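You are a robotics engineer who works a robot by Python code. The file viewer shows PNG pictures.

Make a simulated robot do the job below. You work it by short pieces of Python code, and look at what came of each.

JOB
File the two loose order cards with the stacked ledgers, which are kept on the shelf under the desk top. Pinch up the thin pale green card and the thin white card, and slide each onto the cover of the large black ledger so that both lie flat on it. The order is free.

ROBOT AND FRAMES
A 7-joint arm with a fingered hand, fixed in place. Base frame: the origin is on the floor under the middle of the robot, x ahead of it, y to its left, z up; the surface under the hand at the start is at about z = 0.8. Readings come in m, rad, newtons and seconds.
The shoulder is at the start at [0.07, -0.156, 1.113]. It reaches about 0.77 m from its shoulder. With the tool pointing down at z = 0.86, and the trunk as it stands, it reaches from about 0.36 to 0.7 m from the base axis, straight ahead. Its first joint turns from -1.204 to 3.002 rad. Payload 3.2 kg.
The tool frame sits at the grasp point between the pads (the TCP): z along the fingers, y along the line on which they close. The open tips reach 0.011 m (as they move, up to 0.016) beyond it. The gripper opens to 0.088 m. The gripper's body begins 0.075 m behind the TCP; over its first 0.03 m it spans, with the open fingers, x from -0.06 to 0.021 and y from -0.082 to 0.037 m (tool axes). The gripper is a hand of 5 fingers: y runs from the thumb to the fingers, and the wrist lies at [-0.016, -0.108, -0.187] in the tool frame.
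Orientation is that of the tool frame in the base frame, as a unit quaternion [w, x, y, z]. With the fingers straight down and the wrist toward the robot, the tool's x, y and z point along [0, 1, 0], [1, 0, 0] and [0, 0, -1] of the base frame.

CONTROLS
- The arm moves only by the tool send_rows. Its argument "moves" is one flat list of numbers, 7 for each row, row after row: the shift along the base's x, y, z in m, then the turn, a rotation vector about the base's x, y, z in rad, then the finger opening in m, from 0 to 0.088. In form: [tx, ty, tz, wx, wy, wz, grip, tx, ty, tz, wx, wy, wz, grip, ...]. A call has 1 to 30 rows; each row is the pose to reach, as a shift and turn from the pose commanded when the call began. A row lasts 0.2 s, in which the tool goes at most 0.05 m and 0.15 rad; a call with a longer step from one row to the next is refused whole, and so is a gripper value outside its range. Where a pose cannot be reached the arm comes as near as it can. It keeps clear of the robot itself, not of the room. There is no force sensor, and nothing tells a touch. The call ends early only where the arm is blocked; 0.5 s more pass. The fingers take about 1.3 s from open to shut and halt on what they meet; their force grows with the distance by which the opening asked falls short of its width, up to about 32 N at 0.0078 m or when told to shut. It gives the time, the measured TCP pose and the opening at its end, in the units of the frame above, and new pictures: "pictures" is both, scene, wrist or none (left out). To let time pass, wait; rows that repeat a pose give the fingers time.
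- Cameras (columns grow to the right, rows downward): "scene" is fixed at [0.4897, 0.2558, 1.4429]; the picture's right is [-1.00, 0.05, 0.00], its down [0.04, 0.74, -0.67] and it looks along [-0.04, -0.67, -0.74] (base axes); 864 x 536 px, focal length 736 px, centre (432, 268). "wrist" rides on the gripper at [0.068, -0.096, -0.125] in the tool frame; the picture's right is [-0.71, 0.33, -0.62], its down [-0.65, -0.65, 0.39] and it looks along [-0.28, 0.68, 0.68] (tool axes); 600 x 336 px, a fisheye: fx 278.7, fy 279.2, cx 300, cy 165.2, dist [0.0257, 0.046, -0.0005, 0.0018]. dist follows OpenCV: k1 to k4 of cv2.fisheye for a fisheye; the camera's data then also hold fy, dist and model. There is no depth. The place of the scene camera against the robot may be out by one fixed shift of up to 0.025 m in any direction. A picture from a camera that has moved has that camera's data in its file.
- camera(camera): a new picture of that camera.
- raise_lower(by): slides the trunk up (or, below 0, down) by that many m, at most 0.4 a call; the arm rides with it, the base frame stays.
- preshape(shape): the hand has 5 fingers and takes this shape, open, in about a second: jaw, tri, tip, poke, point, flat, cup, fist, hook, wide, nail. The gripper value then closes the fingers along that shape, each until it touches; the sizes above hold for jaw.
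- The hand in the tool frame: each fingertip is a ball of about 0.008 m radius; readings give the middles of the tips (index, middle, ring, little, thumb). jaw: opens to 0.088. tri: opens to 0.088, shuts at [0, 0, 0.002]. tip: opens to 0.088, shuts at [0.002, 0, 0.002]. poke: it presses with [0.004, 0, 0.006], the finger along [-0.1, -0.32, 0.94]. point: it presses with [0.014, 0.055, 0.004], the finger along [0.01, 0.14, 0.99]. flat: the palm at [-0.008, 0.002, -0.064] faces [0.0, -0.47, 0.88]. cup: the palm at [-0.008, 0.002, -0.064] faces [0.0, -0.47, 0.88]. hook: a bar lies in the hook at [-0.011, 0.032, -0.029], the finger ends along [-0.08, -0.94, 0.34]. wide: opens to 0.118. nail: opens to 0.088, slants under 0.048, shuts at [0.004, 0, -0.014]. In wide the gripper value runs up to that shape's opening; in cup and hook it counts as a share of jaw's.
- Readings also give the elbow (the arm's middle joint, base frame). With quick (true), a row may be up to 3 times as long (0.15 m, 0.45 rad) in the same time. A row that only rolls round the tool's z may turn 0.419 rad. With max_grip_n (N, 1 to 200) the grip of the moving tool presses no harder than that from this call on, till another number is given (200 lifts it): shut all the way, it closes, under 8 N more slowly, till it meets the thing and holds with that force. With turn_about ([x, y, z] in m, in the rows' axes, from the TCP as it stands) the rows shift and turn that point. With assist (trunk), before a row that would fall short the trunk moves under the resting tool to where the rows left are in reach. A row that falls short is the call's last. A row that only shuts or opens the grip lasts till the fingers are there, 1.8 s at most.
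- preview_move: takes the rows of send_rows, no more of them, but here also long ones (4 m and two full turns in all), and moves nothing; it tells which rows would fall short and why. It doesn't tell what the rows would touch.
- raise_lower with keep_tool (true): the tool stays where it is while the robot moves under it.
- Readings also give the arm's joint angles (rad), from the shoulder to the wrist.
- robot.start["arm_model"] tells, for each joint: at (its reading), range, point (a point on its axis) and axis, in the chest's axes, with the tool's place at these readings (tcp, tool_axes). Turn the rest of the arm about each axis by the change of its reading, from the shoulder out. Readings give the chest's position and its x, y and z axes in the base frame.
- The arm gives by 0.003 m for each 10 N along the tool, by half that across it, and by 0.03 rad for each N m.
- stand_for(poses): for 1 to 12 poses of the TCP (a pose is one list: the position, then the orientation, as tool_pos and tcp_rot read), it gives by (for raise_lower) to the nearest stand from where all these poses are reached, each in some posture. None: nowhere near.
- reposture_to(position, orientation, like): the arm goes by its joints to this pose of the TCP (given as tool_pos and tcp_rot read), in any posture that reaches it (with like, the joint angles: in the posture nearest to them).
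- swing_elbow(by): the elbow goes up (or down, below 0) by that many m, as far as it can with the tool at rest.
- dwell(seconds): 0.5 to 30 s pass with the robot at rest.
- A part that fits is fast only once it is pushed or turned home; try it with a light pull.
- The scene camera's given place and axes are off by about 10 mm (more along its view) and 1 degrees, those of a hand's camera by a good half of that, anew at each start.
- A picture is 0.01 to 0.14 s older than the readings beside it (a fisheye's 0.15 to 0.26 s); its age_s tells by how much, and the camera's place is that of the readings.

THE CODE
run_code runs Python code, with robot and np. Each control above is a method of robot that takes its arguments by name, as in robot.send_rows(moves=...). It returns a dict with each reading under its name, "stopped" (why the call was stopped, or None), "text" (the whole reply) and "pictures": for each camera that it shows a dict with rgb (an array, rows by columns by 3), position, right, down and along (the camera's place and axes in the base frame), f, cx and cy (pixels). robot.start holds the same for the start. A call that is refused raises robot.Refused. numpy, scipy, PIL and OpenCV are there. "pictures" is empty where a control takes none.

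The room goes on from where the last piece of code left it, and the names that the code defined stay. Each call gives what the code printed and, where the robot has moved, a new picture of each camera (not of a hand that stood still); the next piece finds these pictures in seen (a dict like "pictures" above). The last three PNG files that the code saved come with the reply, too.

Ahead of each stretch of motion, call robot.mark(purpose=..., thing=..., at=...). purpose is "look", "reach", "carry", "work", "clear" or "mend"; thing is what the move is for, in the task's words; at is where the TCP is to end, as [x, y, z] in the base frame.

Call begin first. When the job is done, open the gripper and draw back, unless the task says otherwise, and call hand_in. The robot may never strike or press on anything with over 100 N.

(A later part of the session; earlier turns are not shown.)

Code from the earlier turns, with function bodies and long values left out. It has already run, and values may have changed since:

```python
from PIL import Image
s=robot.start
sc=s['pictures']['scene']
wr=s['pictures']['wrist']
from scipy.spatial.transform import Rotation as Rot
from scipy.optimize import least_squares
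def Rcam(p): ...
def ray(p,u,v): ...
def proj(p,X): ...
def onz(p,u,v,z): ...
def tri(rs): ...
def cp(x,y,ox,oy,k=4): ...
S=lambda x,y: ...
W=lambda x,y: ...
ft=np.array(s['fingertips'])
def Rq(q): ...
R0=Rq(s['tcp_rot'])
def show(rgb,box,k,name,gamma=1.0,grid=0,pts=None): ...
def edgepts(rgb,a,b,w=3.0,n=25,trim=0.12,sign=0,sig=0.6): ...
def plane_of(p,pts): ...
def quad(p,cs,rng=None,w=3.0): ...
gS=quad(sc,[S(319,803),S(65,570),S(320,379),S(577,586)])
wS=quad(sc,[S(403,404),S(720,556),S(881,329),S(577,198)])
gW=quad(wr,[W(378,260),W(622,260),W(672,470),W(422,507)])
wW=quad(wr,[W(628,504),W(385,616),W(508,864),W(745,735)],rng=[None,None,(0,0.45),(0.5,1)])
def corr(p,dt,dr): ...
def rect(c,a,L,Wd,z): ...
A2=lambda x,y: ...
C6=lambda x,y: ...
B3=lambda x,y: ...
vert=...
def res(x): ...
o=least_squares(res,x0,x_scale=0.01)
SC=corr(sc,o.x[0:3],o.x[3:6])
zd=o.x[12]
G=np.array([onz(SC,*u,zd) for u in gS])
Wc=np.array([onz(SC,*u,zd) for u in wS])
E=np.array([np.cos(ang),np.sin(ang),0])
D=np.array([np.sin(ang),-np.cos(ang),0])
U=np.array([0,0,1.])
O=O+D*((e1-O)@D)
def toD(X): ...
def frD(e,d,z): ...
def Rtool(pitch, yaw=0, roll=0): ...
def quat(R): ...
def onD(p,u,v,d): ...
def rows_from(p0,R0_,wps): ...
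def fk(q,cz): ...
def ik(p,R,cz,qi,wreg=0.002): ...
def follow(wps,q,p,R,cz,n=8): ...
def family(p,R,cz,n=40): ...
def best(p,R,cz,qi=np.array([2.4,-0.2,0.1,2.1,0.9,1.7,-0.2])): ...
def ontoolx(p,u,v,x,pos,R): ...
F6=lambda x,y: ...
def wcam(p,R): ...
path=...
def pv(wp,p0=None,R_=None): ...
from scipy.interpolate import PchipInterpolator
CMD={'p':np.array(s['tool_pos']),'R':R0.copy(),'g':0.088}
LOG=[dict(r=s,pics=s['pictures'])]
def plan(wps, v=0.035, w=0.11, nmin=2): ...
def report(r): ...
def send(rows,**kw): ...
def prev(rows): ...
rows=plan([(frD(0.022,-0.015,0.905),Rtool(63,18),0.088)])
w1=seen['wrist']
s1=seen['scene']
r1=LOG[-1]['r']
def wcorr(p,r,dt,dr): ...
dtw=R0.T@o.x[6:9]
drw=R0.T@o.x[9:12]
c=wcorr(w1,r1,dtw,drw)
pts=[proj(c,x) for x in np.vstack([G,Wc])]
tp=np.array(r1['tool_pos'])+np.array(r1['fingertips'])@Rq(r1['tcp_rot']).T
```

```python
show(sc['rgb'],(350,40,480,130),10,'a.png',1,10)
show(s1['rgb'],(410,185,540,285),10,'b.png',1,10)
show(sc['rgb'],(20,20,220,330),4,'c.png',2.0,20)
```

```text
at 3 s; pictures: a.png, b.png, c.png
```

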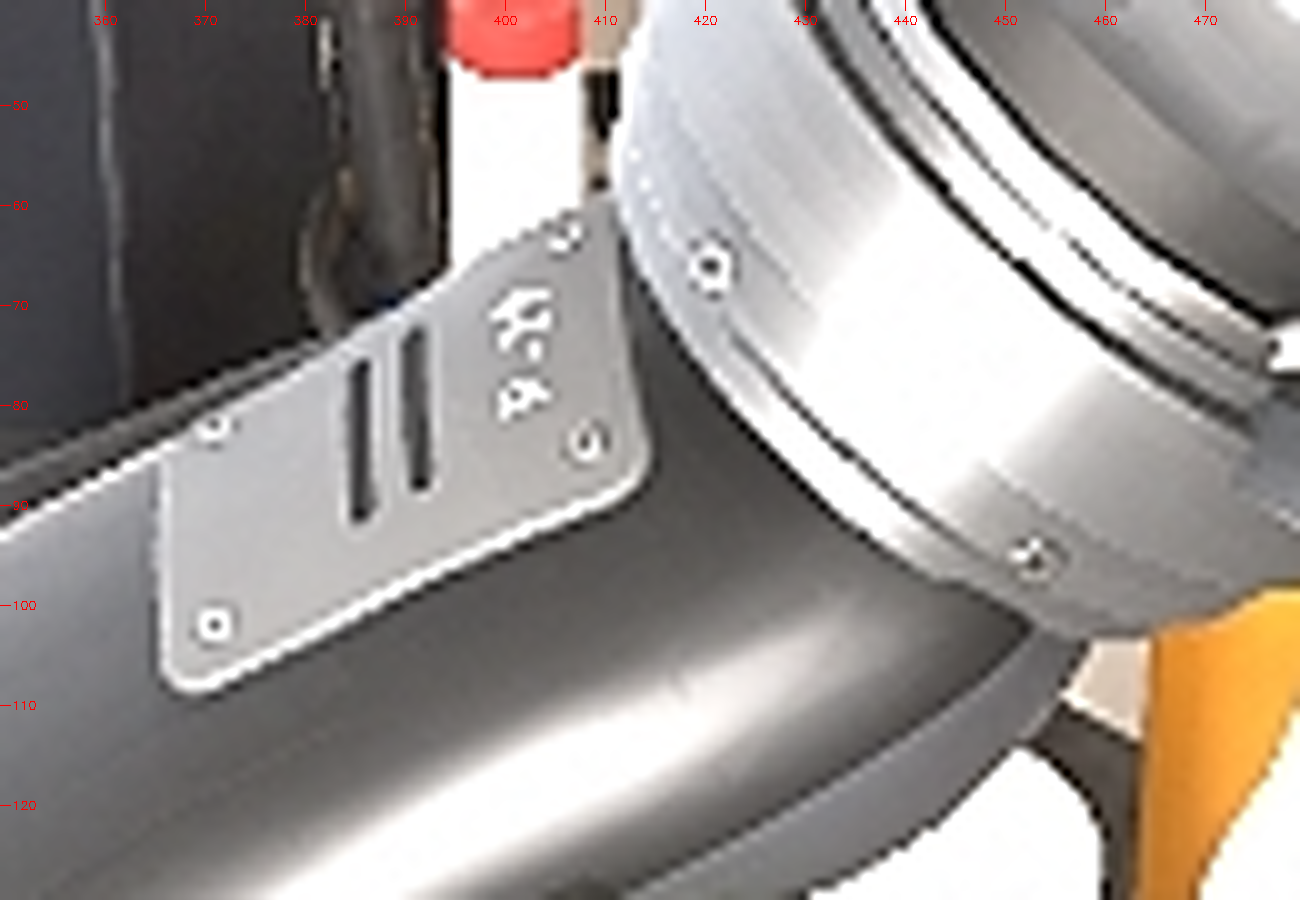

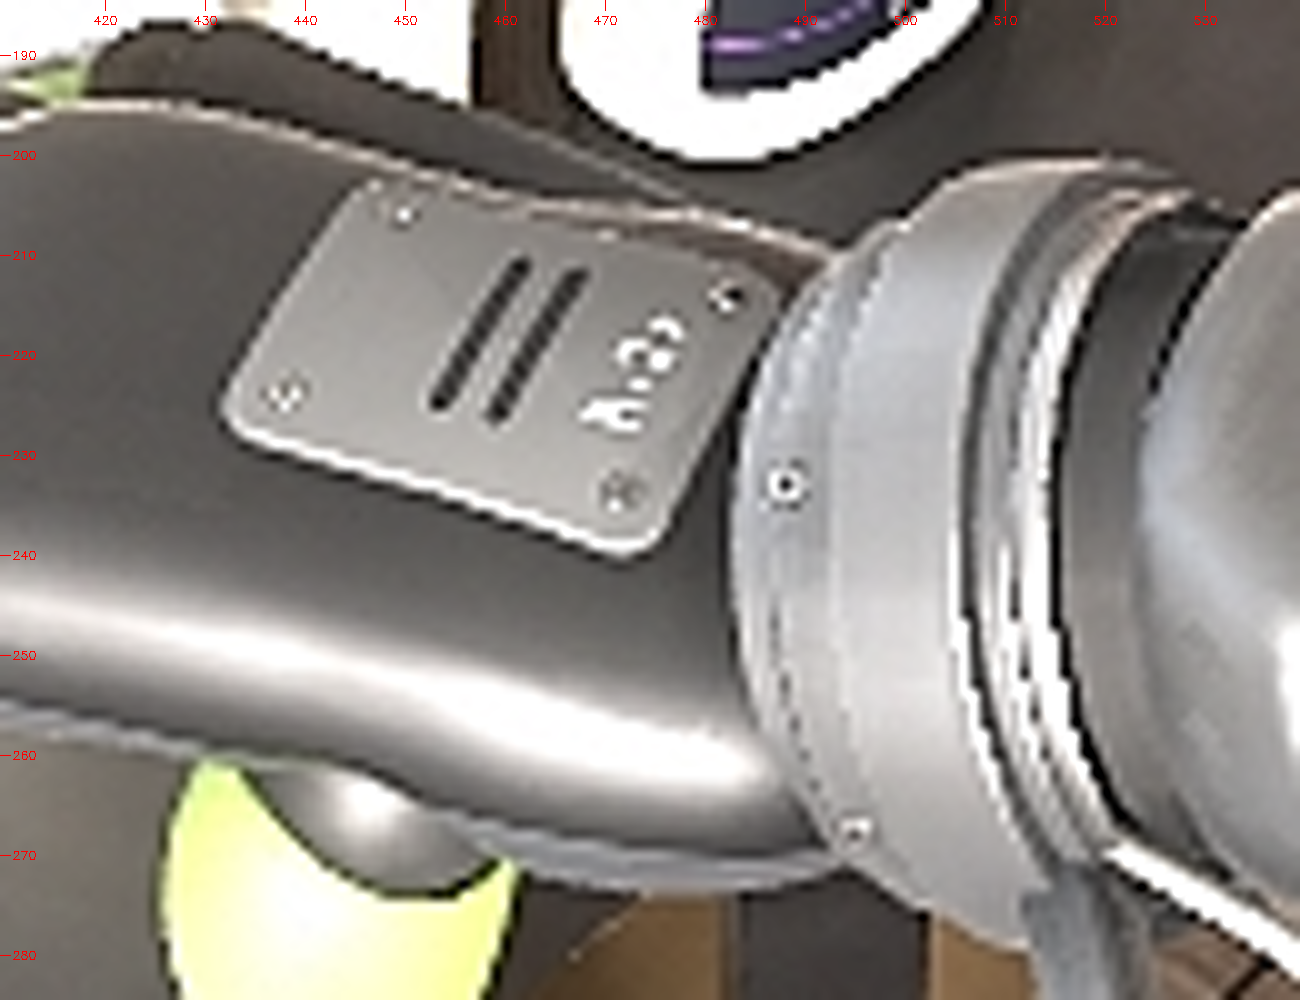

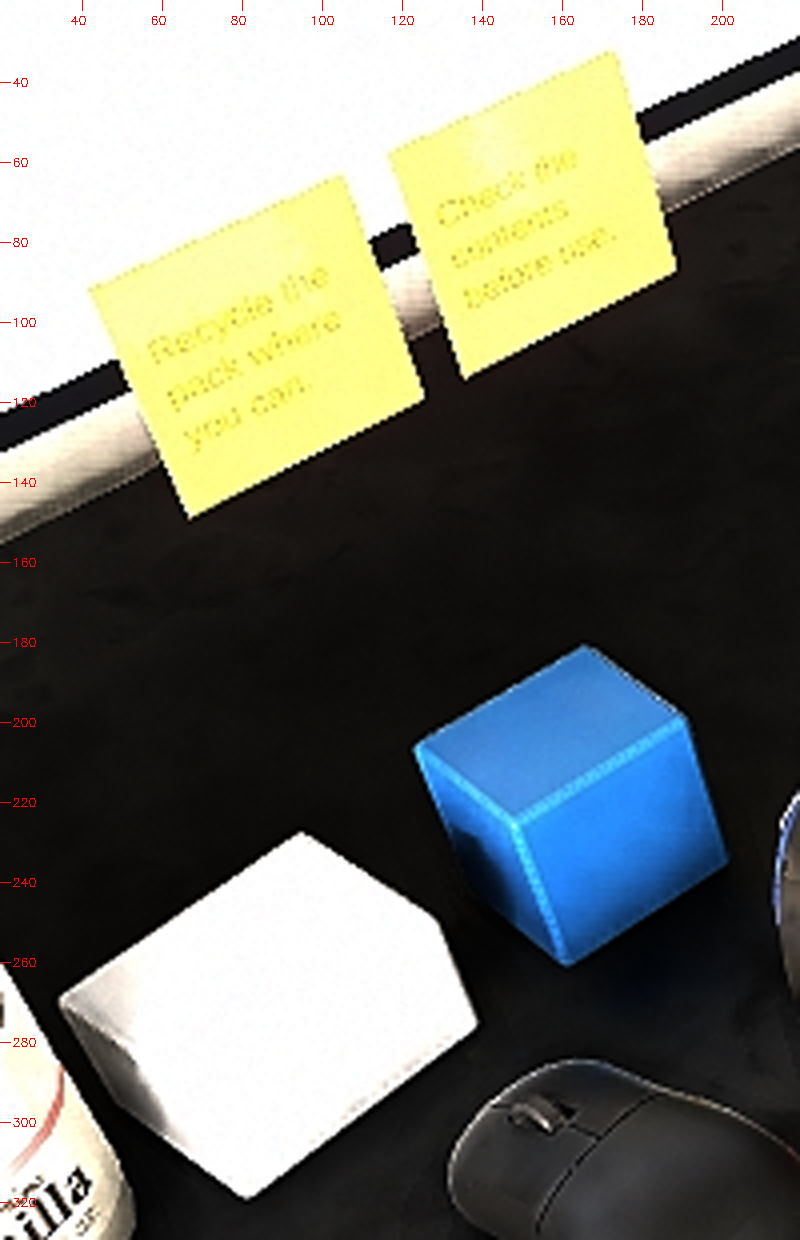

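```python
V5=lambda x,y:cp(x,y,90,110,5)
gW1=quad(w1,[V5(150,206),V5(478,143),V5(706,420),V5(438,587)])
wW1=quad(w1,[V5(683,477),V5(495,795),V5(910,1086),V5(965,718)],rng=[None,None,(0,0.33),(0.05,1)])
OBS=[]  # (log index, cam, name, px, sigma); names: 'z:' on the desk plane, 't:' in the tool frame, 'w:' free
def add(i,cam,names,pxs,sig):
    for n,u in zip(names,pxs): OBS.append((i,cam,n,np.array(u,float),sig))
gn=['z:g%d'%i for i in range(4)]; wn=['z:w%d'%i for i in range(4)]
add(0,'scene',gn,gS,0.4);add(0,'scene',wn,wS,0.4);add(0,'wrist',gn,gW,0.4);add(0,'wrist',wn[:3],wW[:3],0.4);add(1,'wrist',gn,gW1,0.4);add(1,'wrist',wn[:3],wW1[:3],0.4)
hn=['t:pTL','t:pBL','t:pBR','t:pTR','t:r1','t:r2']
add(0,'scene',hn,[cp(*u,350,40,10) for u in [(213,424),(214,624),(587,441),(564,232),(712,266),(1038,556)]],0.4)
add(1,'scene',hn,[cp(*u,410,185,10) for u in [(401,211),(286,395),(620,492),(729,295),(786,484),(854,832)]],0.4)
fn=['t:idip','t:ipip','t:mpip','t:tip','t:tmcp']
add(0,'scene',fn,[F6(*u) for u in [(335,692),(375,588),(280,480),(1062,615),(1018,478)]],0.8)
add(1,'scene',fn,[cp(*u,310,170,5) for u in [(162,425),(229,405),(228,292),(618,708),(650,635)]],0.8)
add(1,'wrist',['t:tip','t:tmcp'],[V5(938,797),B3(958,716)],1.0)
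add(1,'wrist',['t:r2'],[B3(1630,655)],4.0)
sn=['w:n%d'%i for i in range(4)]
add(0,'scene',sn,[cp(*u,20,20,4) for u in [(88,289),(343,174),(425,399),(189,519)]],0.6)
add(1,'wrist',sn,[B3(*u) for u in [(1024,201),(1102,285),(1019,360),(940,276)]],0.7)
# straight level lines: (name, axis, list of (log,cam,pts))
LINES={'deskE':[(0,'scene',edgepts(sc['rgb'],S(0,1165),S(455,762),w=2))],
 'shelfE':[(0,'scene',edgepts(sc['rgb'],C6(415,1270),C6(1250,440),w=1.5))]}
VERT=[(0,'scene',vert[0]),(0,'scene',vert[3])]
def pose(i): r=LOG[i]['r']; return np.array(r['tool_pos']),Rq(r['tcp_rot'])
def bundle(verbose=True):
    names=sorted({o_[2] for o_ in OBS}); idx=sorted({o_[0] for o_ in OBS})
    init={}
    for n in names:
        rs=[]
        for i,cam,m,u,sg in OBS:
            if m!=n: continue
            c=SC if cam=='scene' else wcorr(LOG[i]['pics']['wrist'],LOG[i]['r'],dtw,drw); a,b=ray(c,*u)
            if n[0]=='t': p,R=pose(i); a,b=R.T@(a-p),R.T@b
            rs.append((a,b))
        init[n]=(rs[0][0]+rs[0][1]*(zd-rs[0][0][2])/rs[0][1][2])[:2] if n[0]=='z' else tri(rs)[0]
    off={};k=13+6*len(idx)
    for n in names: off[n]=k;k+=len(init[n])
    x0=np.zeros(k);x0[12]=zd
    for n in names: x0[off[n]:off[n]+len(init[n])]=init[n]
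    def cams(x,i,cam):
        if cam=='scene': return corr(sc,x[0:3],x[3:6])
        j=13+6*idx.index(i); p,R=pose(i); c=wcorr(LOG[i]['pics']['wrist'],LOG[i]['r'],x[6:9],x[9:12])
        return corr(c,x[j:j+3]+np.cross(x[j+3:j+6],c['position']-p),x[j+3:j+6])
    def pt(x,n): return np.r_[x[off[n]:off[n]+2],x[12]] if n[0]=='z' else x[off[n]:off[n]+3]
    def f(x):
        r=list(x[0:3]/0.013)+list(x[3:6]/0.012)+list(x[6:9]/0.004)+list(x[9:12]/0.007)+[(x[12]-0.8)/0.02]
        for a in range(len(idx)): r+=list(x[13+6*a:16+6*a]/0.0005)+list(x[16+6*a:19+6*a]/0.0015)
        cc={(i,cam):cams(x,i,cam) for i,cam in {(o_[0],o_[1]) for o_ in OBS}}
        for i,cam,n,u,sg in OBS:
            X=pt(x,n)
            if n[0]=='t':
                j=13+6*idx.index(i); p,R=pose(i); X=p+x[j:j+3]+R@X+np.cross(x[j+3:j+6],R@X)
            r+=list((proj(cc[(i,cam)],X)-u)/sg)
        for nn in (gn,wn):
            P=[pt(x,n) for n in nn]; r.append((np.linalg.norm(P[0]-P[2])-np.linalg.norm(P[1]-P[3]))/0.0004)
        return np.array(r)
    ob=least_squares(f,x0,x_scale=0.01,loss='soft_l1',f_scale=1.5); x=ob.x
    sd=np.sqrt(np.diag(np.linalg.inv(ob.jac.T@ob.jac)))
    if verbose:
        print('x',x[:13],'\nsd',sd[:13]); rr=ob.fun[13+6*len(idx):]
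        for a,o_ in enumerate(OBS):
            if np.abs(rr[2*a:2*a+2]).max()>1.8: print('  big',o_[:3],rr[2*a:2*a+2].round(1))
        print('rms',np.sqrt((rr**2).mean()),'pose d',x[13:13+6*len(idx)].reshape(-1,6))
    return x,{n:pt(x,n) for n in names}
x,PTS=bundle()
for n,v in PTS.items(): print(n,v if n[0]=='t' else toD(v))
```

```text
x [ 0.0051  0.0064 -0.0053  0.0077  0.0182  0.0011  0.0009 -0.0053  0.0002 -0.0033 -0.0019  0.0035  0.8027] 
sd [0.0036 0.0054 0.0051 0.0039 0.0041 0.0052 0.003  0.0027 0.0029 0.0039 0.0041 0.0052 0.0038]
rms 0.3138072005653017 pose d [[-0.0001 -0.0001 -0.     -0.0003  0.0002  0.0004]
 [ 0.0001  0.0001  0.      0.0002 -0.0005 -0.0004]]
t:idip [ 0.0099  0.0471 -0.0069]
t:ipip [ 0.013   0.0395 -0.0285]
t:mpip [-0.0046  0.0522 -0.0324]
t:pBL [-0.0027 -0.0028 -0.107 ]
t:pBR [-0.0033 -0.0297 -0.1215]
t:pTL [-0.0272 -0.0027 -0.1074]
t:pTR [-0.0273 -0.0289 -0.1233]
t:r1 [ 0.0002 -0.0384 -0.1379]
t:r2 [ 0.0125 -0.0607 -0.1222]
t:tip [ 0.0105 -0.0517 -0.0187]
t:tmcp [ 0.0151 -0.0449 -0.0482]
w:n0 [0.1351 0.3544 0.9977]
w:n1 [0.0631 0.3549 0.9972]
w:n2 [0.0638 0.3516 0.9268]
w:n3 [0.1364 0.3512 0.9267]
z:g0 [ 0.1617 -0.0029  0.8027]
z:g1 [0.1618 0.098  0.8027]
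z:g2 [0.0761 0.0981 0.8027]
z:g3 [ 0.0758 -0.0026  0.8027]
z:w0 [0.0671 0.0751 0.8027]
z:w1 [ 0.0436 -0.0231  0.8027]
z:w2 [-0.0404 -0.0032  0.8027]
z:w3 [-0.0169  0.0952  0.8027]
at 3 s; pictures: none, as the robot has not moved
```

```python
def upd(x):
    global SC,dtw,drw,zd
    SC=corr(sc,x[0:3],x[3:6]); dtw,drw,zd=x[6:9],x[9:12],x[12]
upd(x)
def WC(i): return wcorr(LOG[i]['pics']['wrist'],LOG[i]['r'],dtw,drw)
print([round(plane_of(SC,v)[2],4) for v in vert])
for u in [A2(1149,351),S(0,1095),C6(440,462),C6(20,815)]: print('edge S',toD(onz(SC,*u,zd-0.001)))
for u in [B3(52,0),B3(205,265),V5(160,240),V5(430,620)]: print('edge W1',toD(onz(WC(1),*u,zd-0.001)))
for u in [B3(524,20),B3(560,400),B3(575,480)]: print('edge W0',toD(onz(WC(0),*u,zd-0.001)))
print('led',toD(tri([ray(SC,*C6(503,834)),ray(WC(0),*W(374,744))])[0]),tri([ray(SC,*C6(503,834)),ray(WC(0),*W(374,744))])[1])
for z in (0.50,0.53,0.56,0.59):
    print(z,'S',[toD(onz(SC,*u,z))[:2] for u in [C6(503,834),C6(1086,264),C6(297,678),C6(905,140)]],'W1',[toD(onz(WC(1),*u,z))[:2] for u in [V5(550,902),V5(347,1128)]],'W0',[toD(onz(WC(0),*u,z))[:2] for u in [W(374,744),W(430,940)]])
for d in (0.0,0.02): print(d,'shelf',onD(SC,*C6(1250,385),d),onD(SC,*C6(395,1235),d))
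print('feet',toD(onz(SC,*C6(1143,1213),0)),toD(onz(SC,*C6(1222,1208),0)),toD(onz(WC(0),*B3(410,828),0)))
show(wr['rgb'],(130,235,240,336),10,'a.png',0.6,10)
show(w1['rgb'],(90,240,250,336),8,'b.png',0.5,10)
```

```text
[np.float64(0.0589), np.float64(-0.0035), np.float64(-0.0076), np.float64(-0.0257)]
edge S [-0.3381 -0.0052  0.8017]
edge S [ 0.2588 -0.0069  0.8017]
edge S [ 0.0534 -0.0082  0.8017]
edge S [ 0.1489 -0.0078  0.8017]
edge W1 [ 0.4061 -0.018   0.8017]
edge W1 [ 0.246  -0.0142  0.8017]
edge W1 [ 0.1544 -0.0046  0.8017]
edge W1 [ 0.0716 -0.0084  0.8017]
edge W0 [ 0.4914 -0.0115  0.8017]
edge W0 [ 0.2115 -0.0072  0.8017]
edge W0 [ 0.17   -0.0052  0.8017]
led [-0.0039  0.0497  0.538 ] [np.float64(0.0007150722333835511), np.float64(0.0007150722333836095)]
0.5 S [array([-0.0188,  0.0658]), array([-0.2468,  0.0735]), array([-0.0154,  0.1342]), array([-0.2459,  0.1374])] W1 [array([-0.0034,  0.2322]), array([-0.0063,  0.0895])] W0 [array([-0.0052,  0.0627]), array([-0.1212,  0.0657])]
0.53 S [array([-0.0072,  0.0525]), array([-0.2279,  0.06  ]), array([-0.0039,  0.1187]), array([-0.227 ,  0.1218])] W1 [array([-0.0005,  0.2062]), array([-0.0033,  0.0726])] W0 [array([-0.004,  0.053]), array([-0.1146,  0.0559])]
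0.56 S [array([0.0045, 0.0391]), array([-0.2089,  0.0464]), array([0.0076, 0.1032]), array([-0.2081,  0.1062])] W1 [array([0.0024, 0.1802]), array([-0.0002,  0.0557])] W0 [array([-0.0029,  0.0433]), array([-0.108,  0.046])]
0.59 S [array([0.0161, 0.0258]), array([-0.19  ,  0.0328]), array([0.0191, 0.0876]), array([-0.1892,  0.0906])] W1 [array([0.0053, 0.1542]), array([0.0029, 0.0388])] W0 [array([-0.0017,  0.0336]), array([-0.1014,  0.0362])]
0.0 shelf [-0.2191 -0.      0.5417] [ 0.0787 -0.      0.529 ]
0.02 shelf [-0.2512  0.02    0.4907] [0.0635 0.02   0.4772]
feet [-0.2568  0.0186  0.    ] [-0.2768 -0.0005  0.    ] [0.056  0.0091 0.    ]
at 3 s; pictures: a.png, b.png
```

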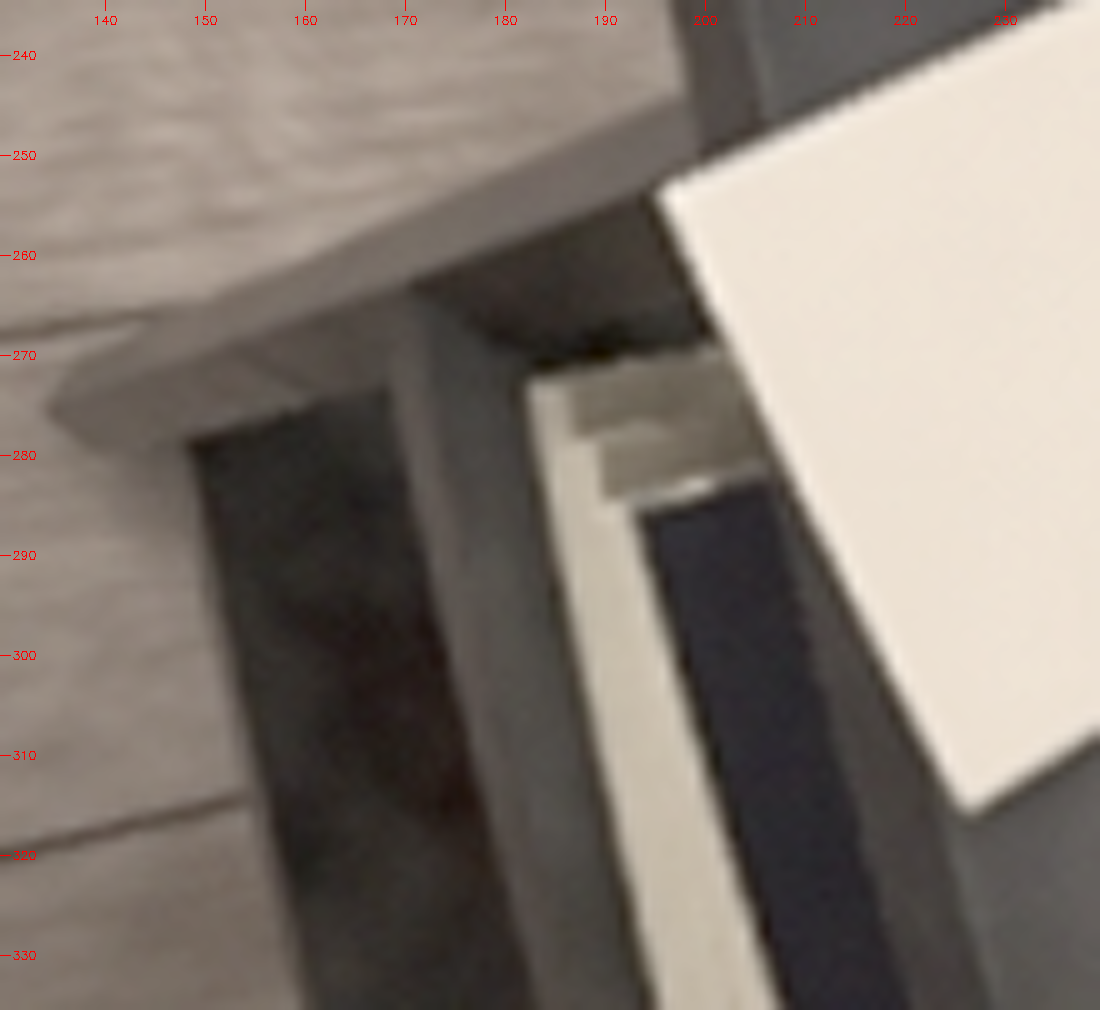

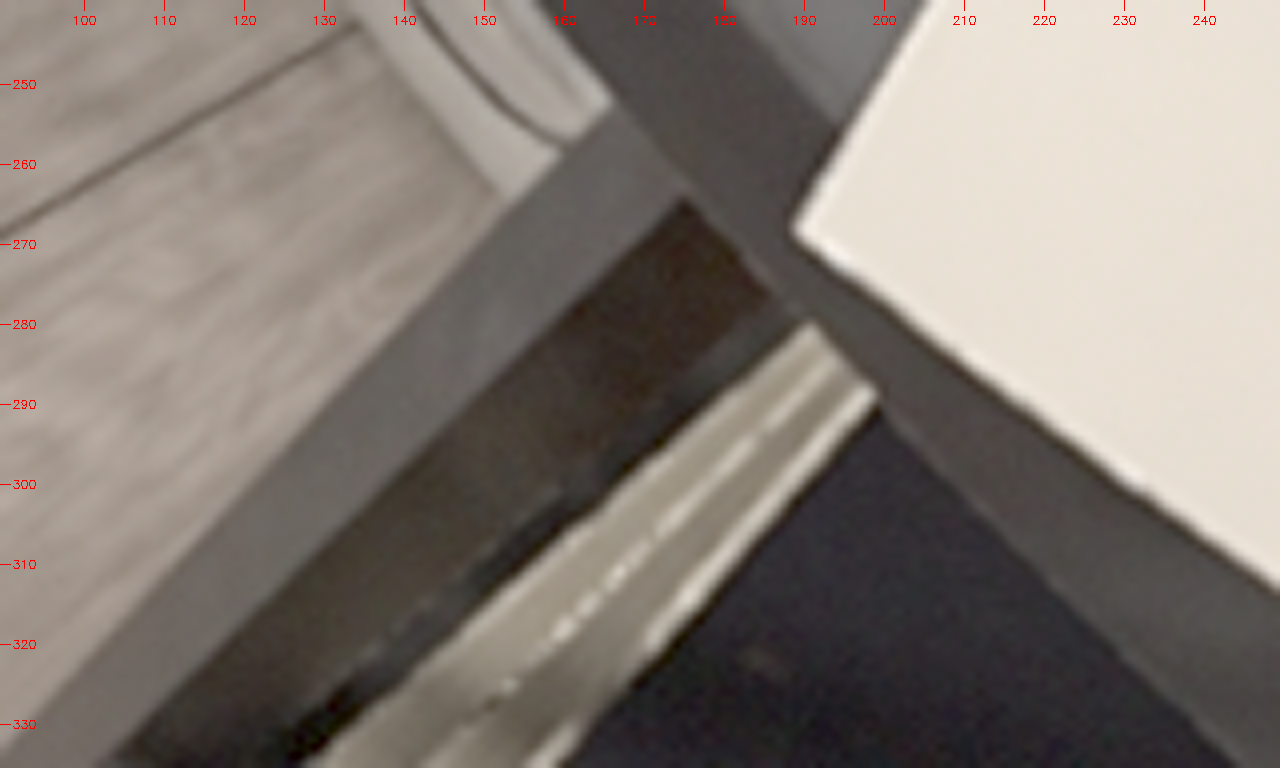

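```python
pS=edgepts(sc['rgb'],A2(345,1065),A2(510,925),w=2.5); pS2=edgepts(sc['rgb'],A2(895,600),A2(960,545),w=2.5)
pW1=edgepts(w1['rgb'],B3(228,385),B3(490,750),w=7,n=30); pW0=edgepts(wr['rgb'],B3(540,400),B3(590,725),w=4)
show(w1['rgb'],(0,0,300,336),4,'a.png',0.6,20,pW1)
nS=plane_of(SC,np.vstack([pS,pS2])); n1=plane_of(WC(1),pW1); n0=plane_of(WC(0),pW0)
def isect(c1,n1,c2,n2,e):
    A=np.array([n1,n2,E]); return toD(np.linalg.solve(A,[n1@c1['position'],n2@c2['position'],O@E+e]))
for e in (0,0.12,0.25): print(isect(SC,nS,WC(1),n1,e),isect(WC(0),n0,WC(1),n1,e))
print(toD(onz(SC,*pS[0],0.773)),toD(onz(SC,*pS2[-1],0.773)))
```

```text
[-0.     -0.0072  0.7767] [ 0.     -0.0066  0.7759]
[ 0.12   -0.0073  0.7764] [ 0.12   -0.0066  0.7756]
[ 0.25   -0.0074  0.7761] [ 0.25   -0.0066  0.7752]
[ 0.2835 -0.0058  0.773 ] [-0.1359 -0.0045  0.773 ]
at 3 s; pictures: a.png
```

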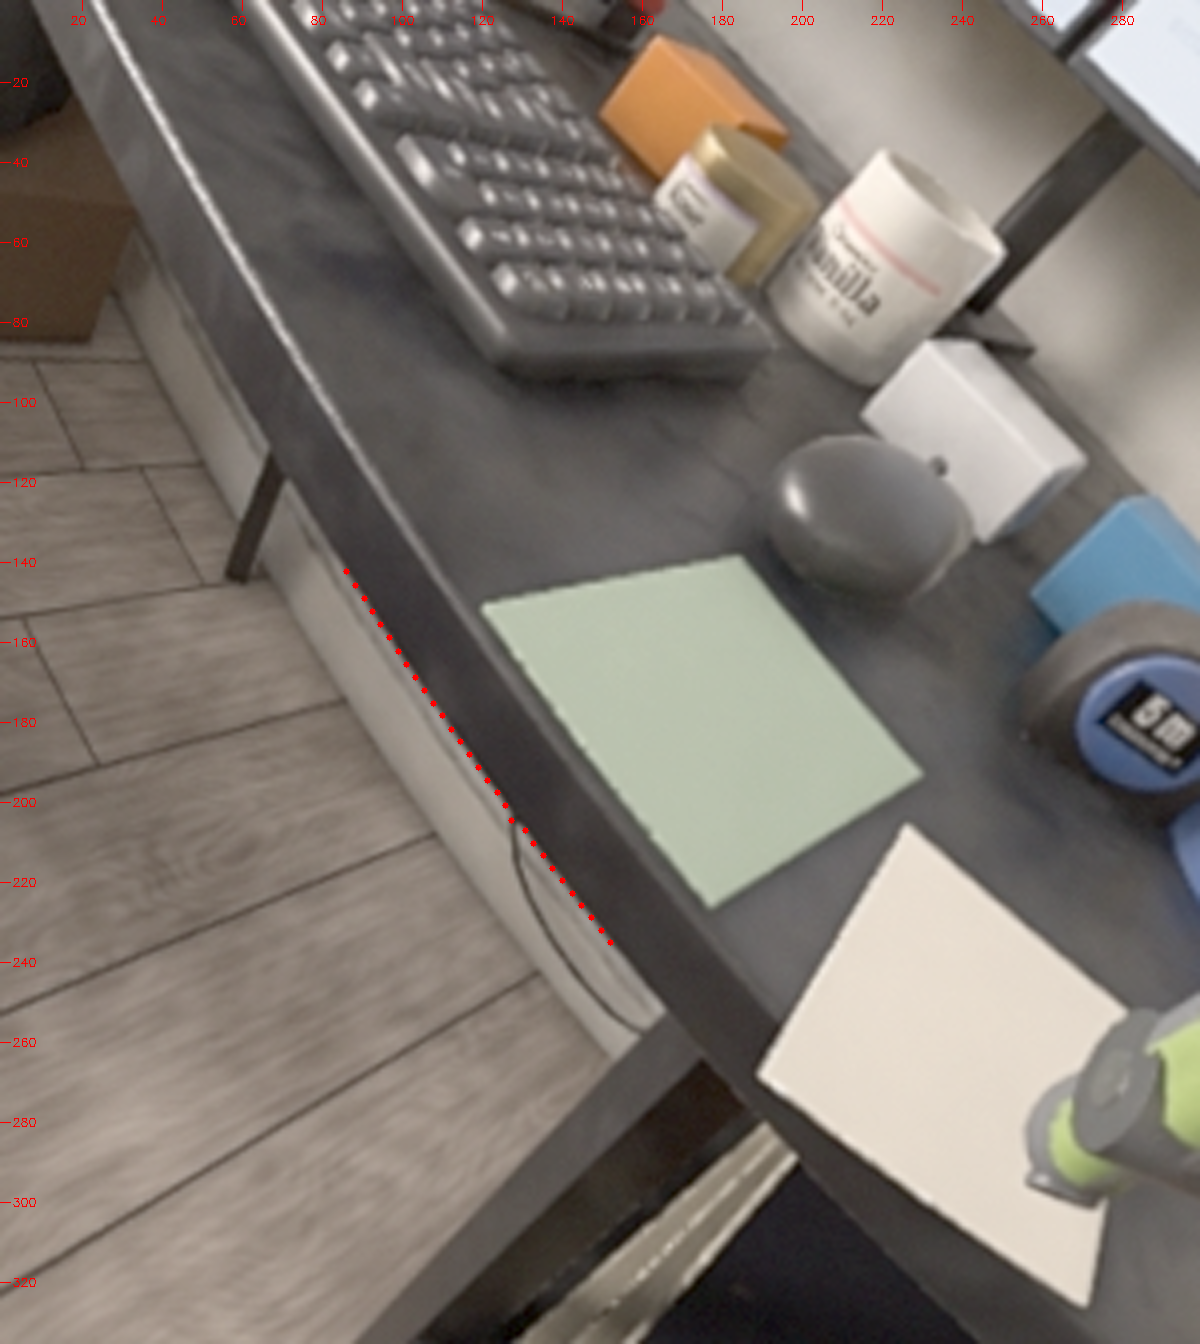

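```python
O=O-0.007*D
TIP=np.array([-0.0008,0.0508,0.0011])  # midway between index and middle tips, jaw open
def at_tip(e,d,z,R,tip=TIP): return frD(e,d,z)-R@tip
Rd=Rtool(43,10)
pa=at_tip(0.013,0.036,0.845,Rd)
rows=plan([(pa,Rd,0.088)],v=0.03)
for p,R,g in rows: print(toD(p+R@ft[4]),toD(p+R@TIP))
print(prev(rows+[(pa+U*0.31,Rd,0.088)]))
```

```text
[ 0.0061 -0.0475  0.856 ] [0.0306 0.0363 0.9099]
[ 0.0043 -0.0424  0.8241] [0.0242 0.0366 0.8865]
[ 0.0025 -0.0368  0.7925] [0.0177 0.0364 0.8628]
[ 0.0011 -0.0324  0.7694] [0.013 0.036 0.845]
every row is in reach
at 3 s; pictures: scene, wrist
```

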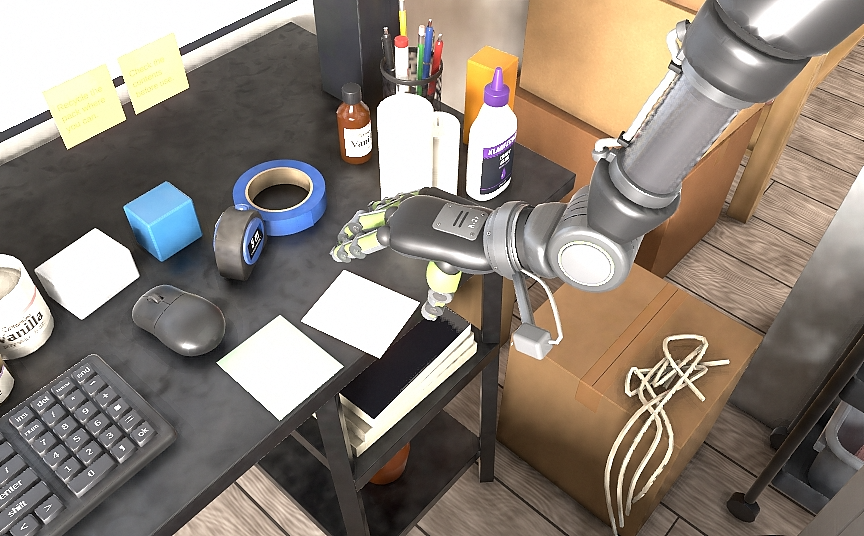

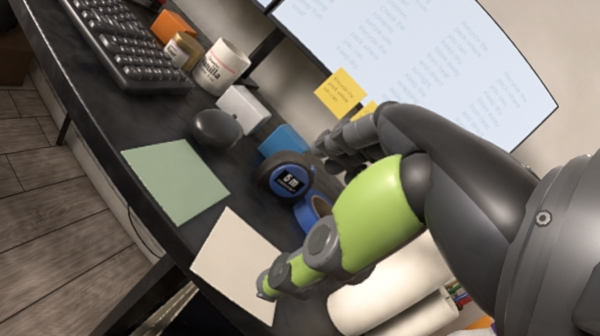

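```python
robot.mark(purpose='reach',thing='thin white card',at=[float(v) for v in pa])
rows=plan([(pa,Rd,0.088)],v=0.025,w=0.08)
r=send(rows)
r=robot.raise_lower(by=-0.31,keep_tool=True); report(r); print(r['text'])
```

```text
t 4.3 stopped None tcp(desk) [0.0087 0.0005 0.8082] err [ 0.0011 -0.0005 -0.0004] rot err [0.0068 0.0025 0.0023] grip 0.0881
 q [1.887, -0.175, 0.052, 1.946, 0.789, 1.504, 0.051] elbow [0.3094, -0.1114, 1.165] chest [0.0013, -0.0011, 1.1136]
 tips tool [[0.0084, 0.0494, -0.0011], [-0.0099, 0.0521, 0.0033], [-0.0281, 0.0511, -0.001], [-0.0454, 0.0467, -0.0196], [-0.0006, -0.0518, 0.0019]]
 tips desk [[0.0227, 0.0316, 0.8449], [0.0055, 0.0398, 0.8438], [-0.013, 0.0392, 0.8459], [-0.033, 0.026, 0.8554], [0.0022, -0.0331, 0.7692]]
t 8.1 stopped None tcp(desk) [0.0092 0.0005 0.8092] err [ 0.0016 -0.0004  0.0006] rot err [ 0.0011 -0.0004 -0.0003] grip 0.0881
 q [2.845, -0.061, 0.169, 2.405, 0.873, 1.166, -0.326] elbow [0.169, -0.1357, 1.1222] chest [0.0001, -0.0012, 0.8916]
 tips tool [[0.0084, 0.0494, -0.0011], [-0.0099, 0.0521, 0.0033], [-0.0281, 0.0511, -0.001], [-0.0454, 0.0467, -0.0196], [-0.0006, -0.0518, 0.0019]]
 tips desk [[0.0232, 0.0315, 0.846], [0.006, 0.0397, 0.845], [-0.0125, 0.039, 0.8472], [-0.0325, 0.0257, 0.8567], [0.0027, -0.0328, 0.7701]]
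clock: 8.1
tool_pos: [0.502, -0.2185, 0.8092]
tcp_rot: [0.353, 0.813, 0.424, 0.184]
gripper_width: 0.0881
shape: jaw
fingertips: [[0.0084, 0.0494, -0.0011], [-0.0099, 0.0521, 0.0033], [-0.0281, 0.0511, -0.001], [-0.0454, 0.0467, -0.0196], [-0.0006, -0.0518, 0.0019]]
joint angles: [2.845, -0.061, 0.169, 2.405, 0.873, 1.166, -0.326]
elbow: [0.169, -0.1357, 1.1222]
out of reach, approached as far as the arm can: row 1
trunk travel left (down, up): [-0.517, 0.323]
chest position: [0.0001, -0.0012, 0.8916]
chest axes: [[1.0, 0.0, -0.0004], [0.0, 1.0, 0.0009], [0.0004, -0.0009, 1.0]]
at 8 s; pictures: scene, wrist
```

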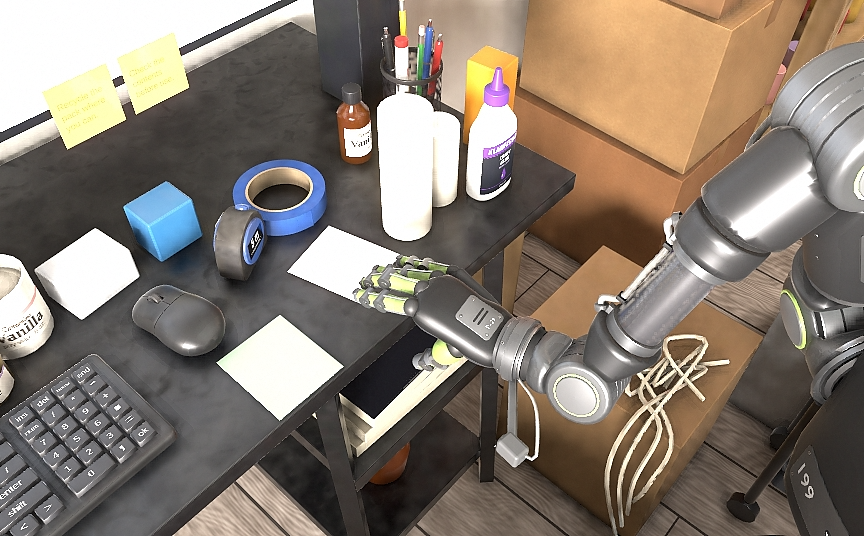

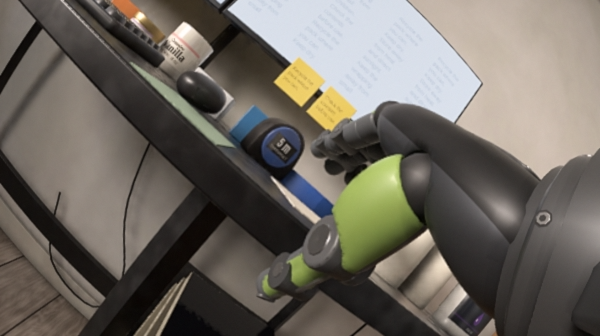

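```python
LOG.append(dict(r=r,pics=dict(seen)))
a=LOG[2]['pics']; b=LOG[3]['pics']
print(LOG[2]['r']['text'])
Image.fromarray(np.vstack([a['scene']['rgb'][200:480,200:620],b['scene']['rgb'][200:480,200:620]])).resize((1050,1400),Image.LANCZOS).save('a.png')
Image.fromarray(np.vstack([a['wrist']['rgb'],b['wrist']['rgb']])).resize((1500,1680),Image.LANCZOS).save('b.png')
```

```text
clock: 4.3
tool_pos: [0.5016, -0.2188, 0.8082]
tcp_rot: [0.35, 0.814, 0.425, 0.185]
gripper_width: 0.0881
shape: jaw
fingertips: [[0.0084, 0.0494, -0.0011], [-0.0099, 0.0521, 0.0033], [-0.0281, 0.0511, -0.001], [-0.0454, 0.0467, -0.0196], [-0.0006, -0.0518, 0.0019]]
joint angles: [1.887, -0.175, 0.052, 1.946, 0.789, 1.504, 0.051]
elbow: [0.3094, -0.1114, 1.165]
joints allow a turn about the tool's z of: [4.363, -0.873]
trunk travel left (down, up): [-0.738, 0.102]
chest position: [0.0013, -0.0011, 1.1136]
chest axes: [[1.0, 0.0, -0.001], [0.0, 1.0, 0.0009], [0.001, -0.0009, 1.0]]
at 8 s; pictures: a.png, b.png
```

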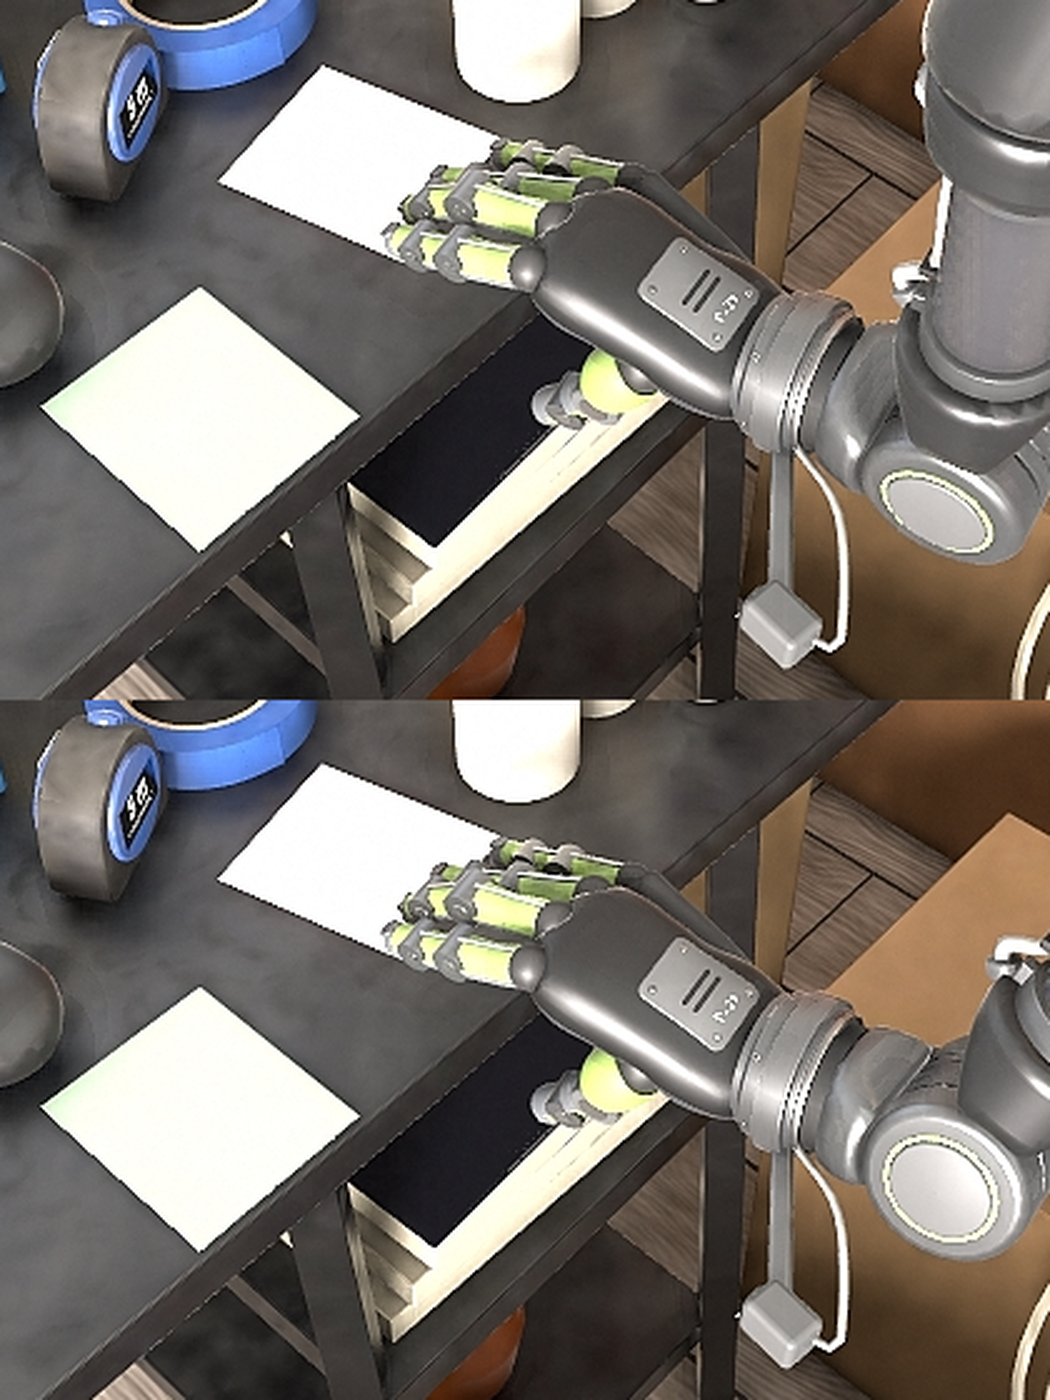

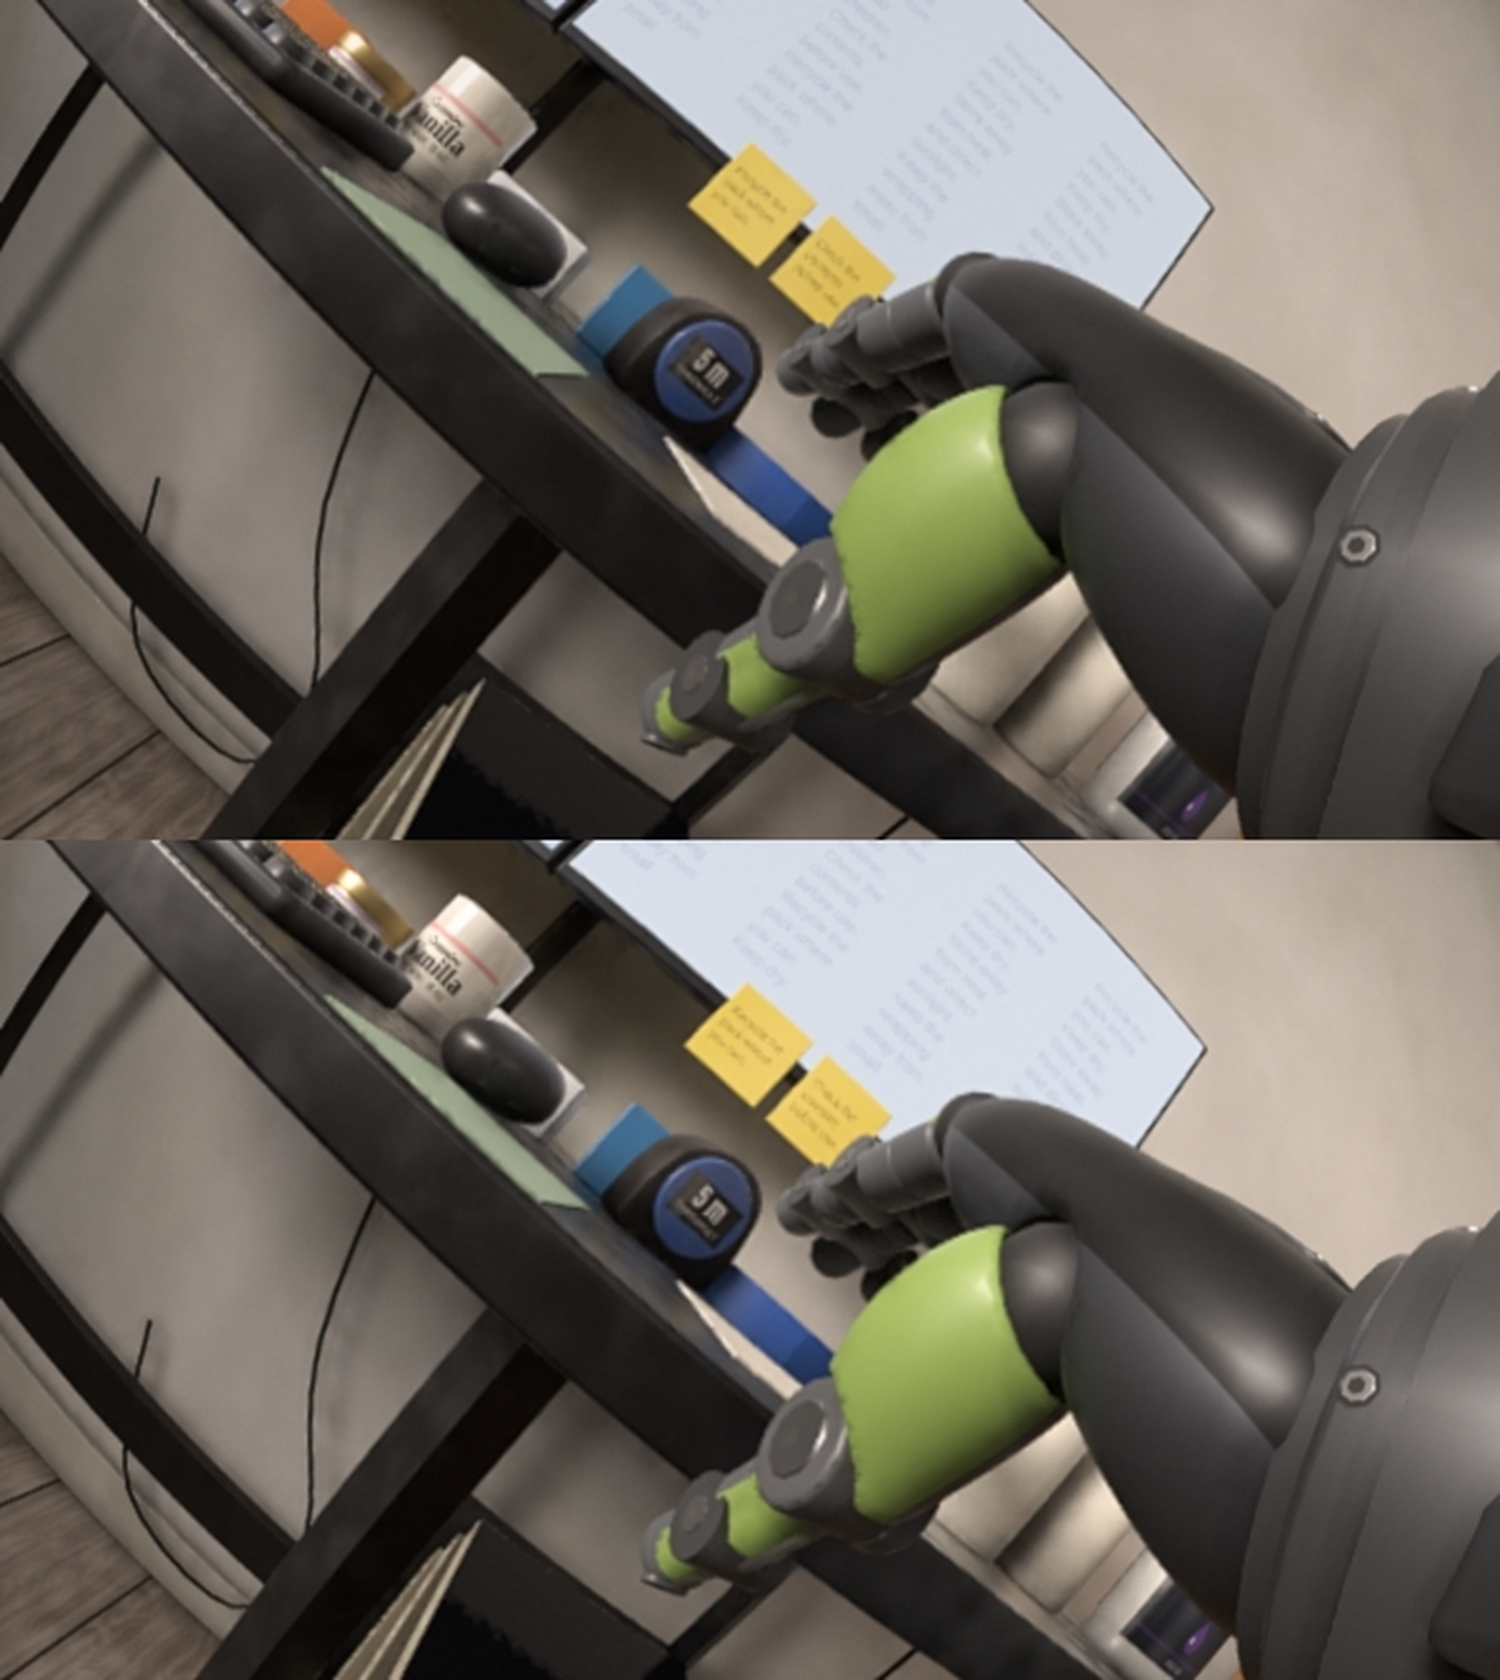

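```python
s3=LOG[3]['pics']['scene']; c3=dict(SC,rgb=s3['rgb'])
show(s3['rgb'],(270,200,470,330),7,'a.png',1,10)
A,B=np.array([287.5,271.5]),np.array([329,225.5])
l1=edgepts(s3['rgb'],A,B); l2=edgepts(s3['rgb'],B,[396,253]); l3=edgepts(s3['rgb'],A,[353,300])
def line2(pts,z):
    P=np.array([toD(onz(SC,*u,z))[:2] for u in pts]); c=P.mean(0); v=np.linalg.svd(P-c)[2][0]; return c,v
def xs(a,b): t=np.linalg.solve(np.array([a[1],-b[1]]).T,b[0]-a[0]); return a[0]+t[0]*a[1]
L1,L2,L3=[line2(l,zd) for l in (l1,l2,l3)]
print(xs(L1,L3),xs(L1,L2),[np.degrees(np.arctan2(*l[1]))%180 for l in (L1,L2,L3)])
print(toD(PTS['z:w0']),toD(PTS['z:w3']))
show(LOG[3]['pics']['wrist']['rgb'],(110,40,370,240),6,'b.png',0.6,20,[proj(WC(3),PTS[n]) for n in gn+sn])
show(s3['rgb'],(400,280,540,400),9,'c.png',1,10,[proj(SC,pose(3)[0]+pose(3)[1]@PTS[n]) for n in hn])
print(np.abs(s3['rgb'].astype(int)-sc['rgb'])[150:260,20:330].mean())
```

```text
[0.03   0.1476] [-0.054   0.1683] [np.float64(103.82467006455416), np.float64(14.118909047905504), np.float64(13.972859604767251)]
[0.0671 0.0821 0.8027] [-0.0169  0.1022  0.8027]
11.507781036168133
at 8 s; pictures: a.png, b.png, c.png
```

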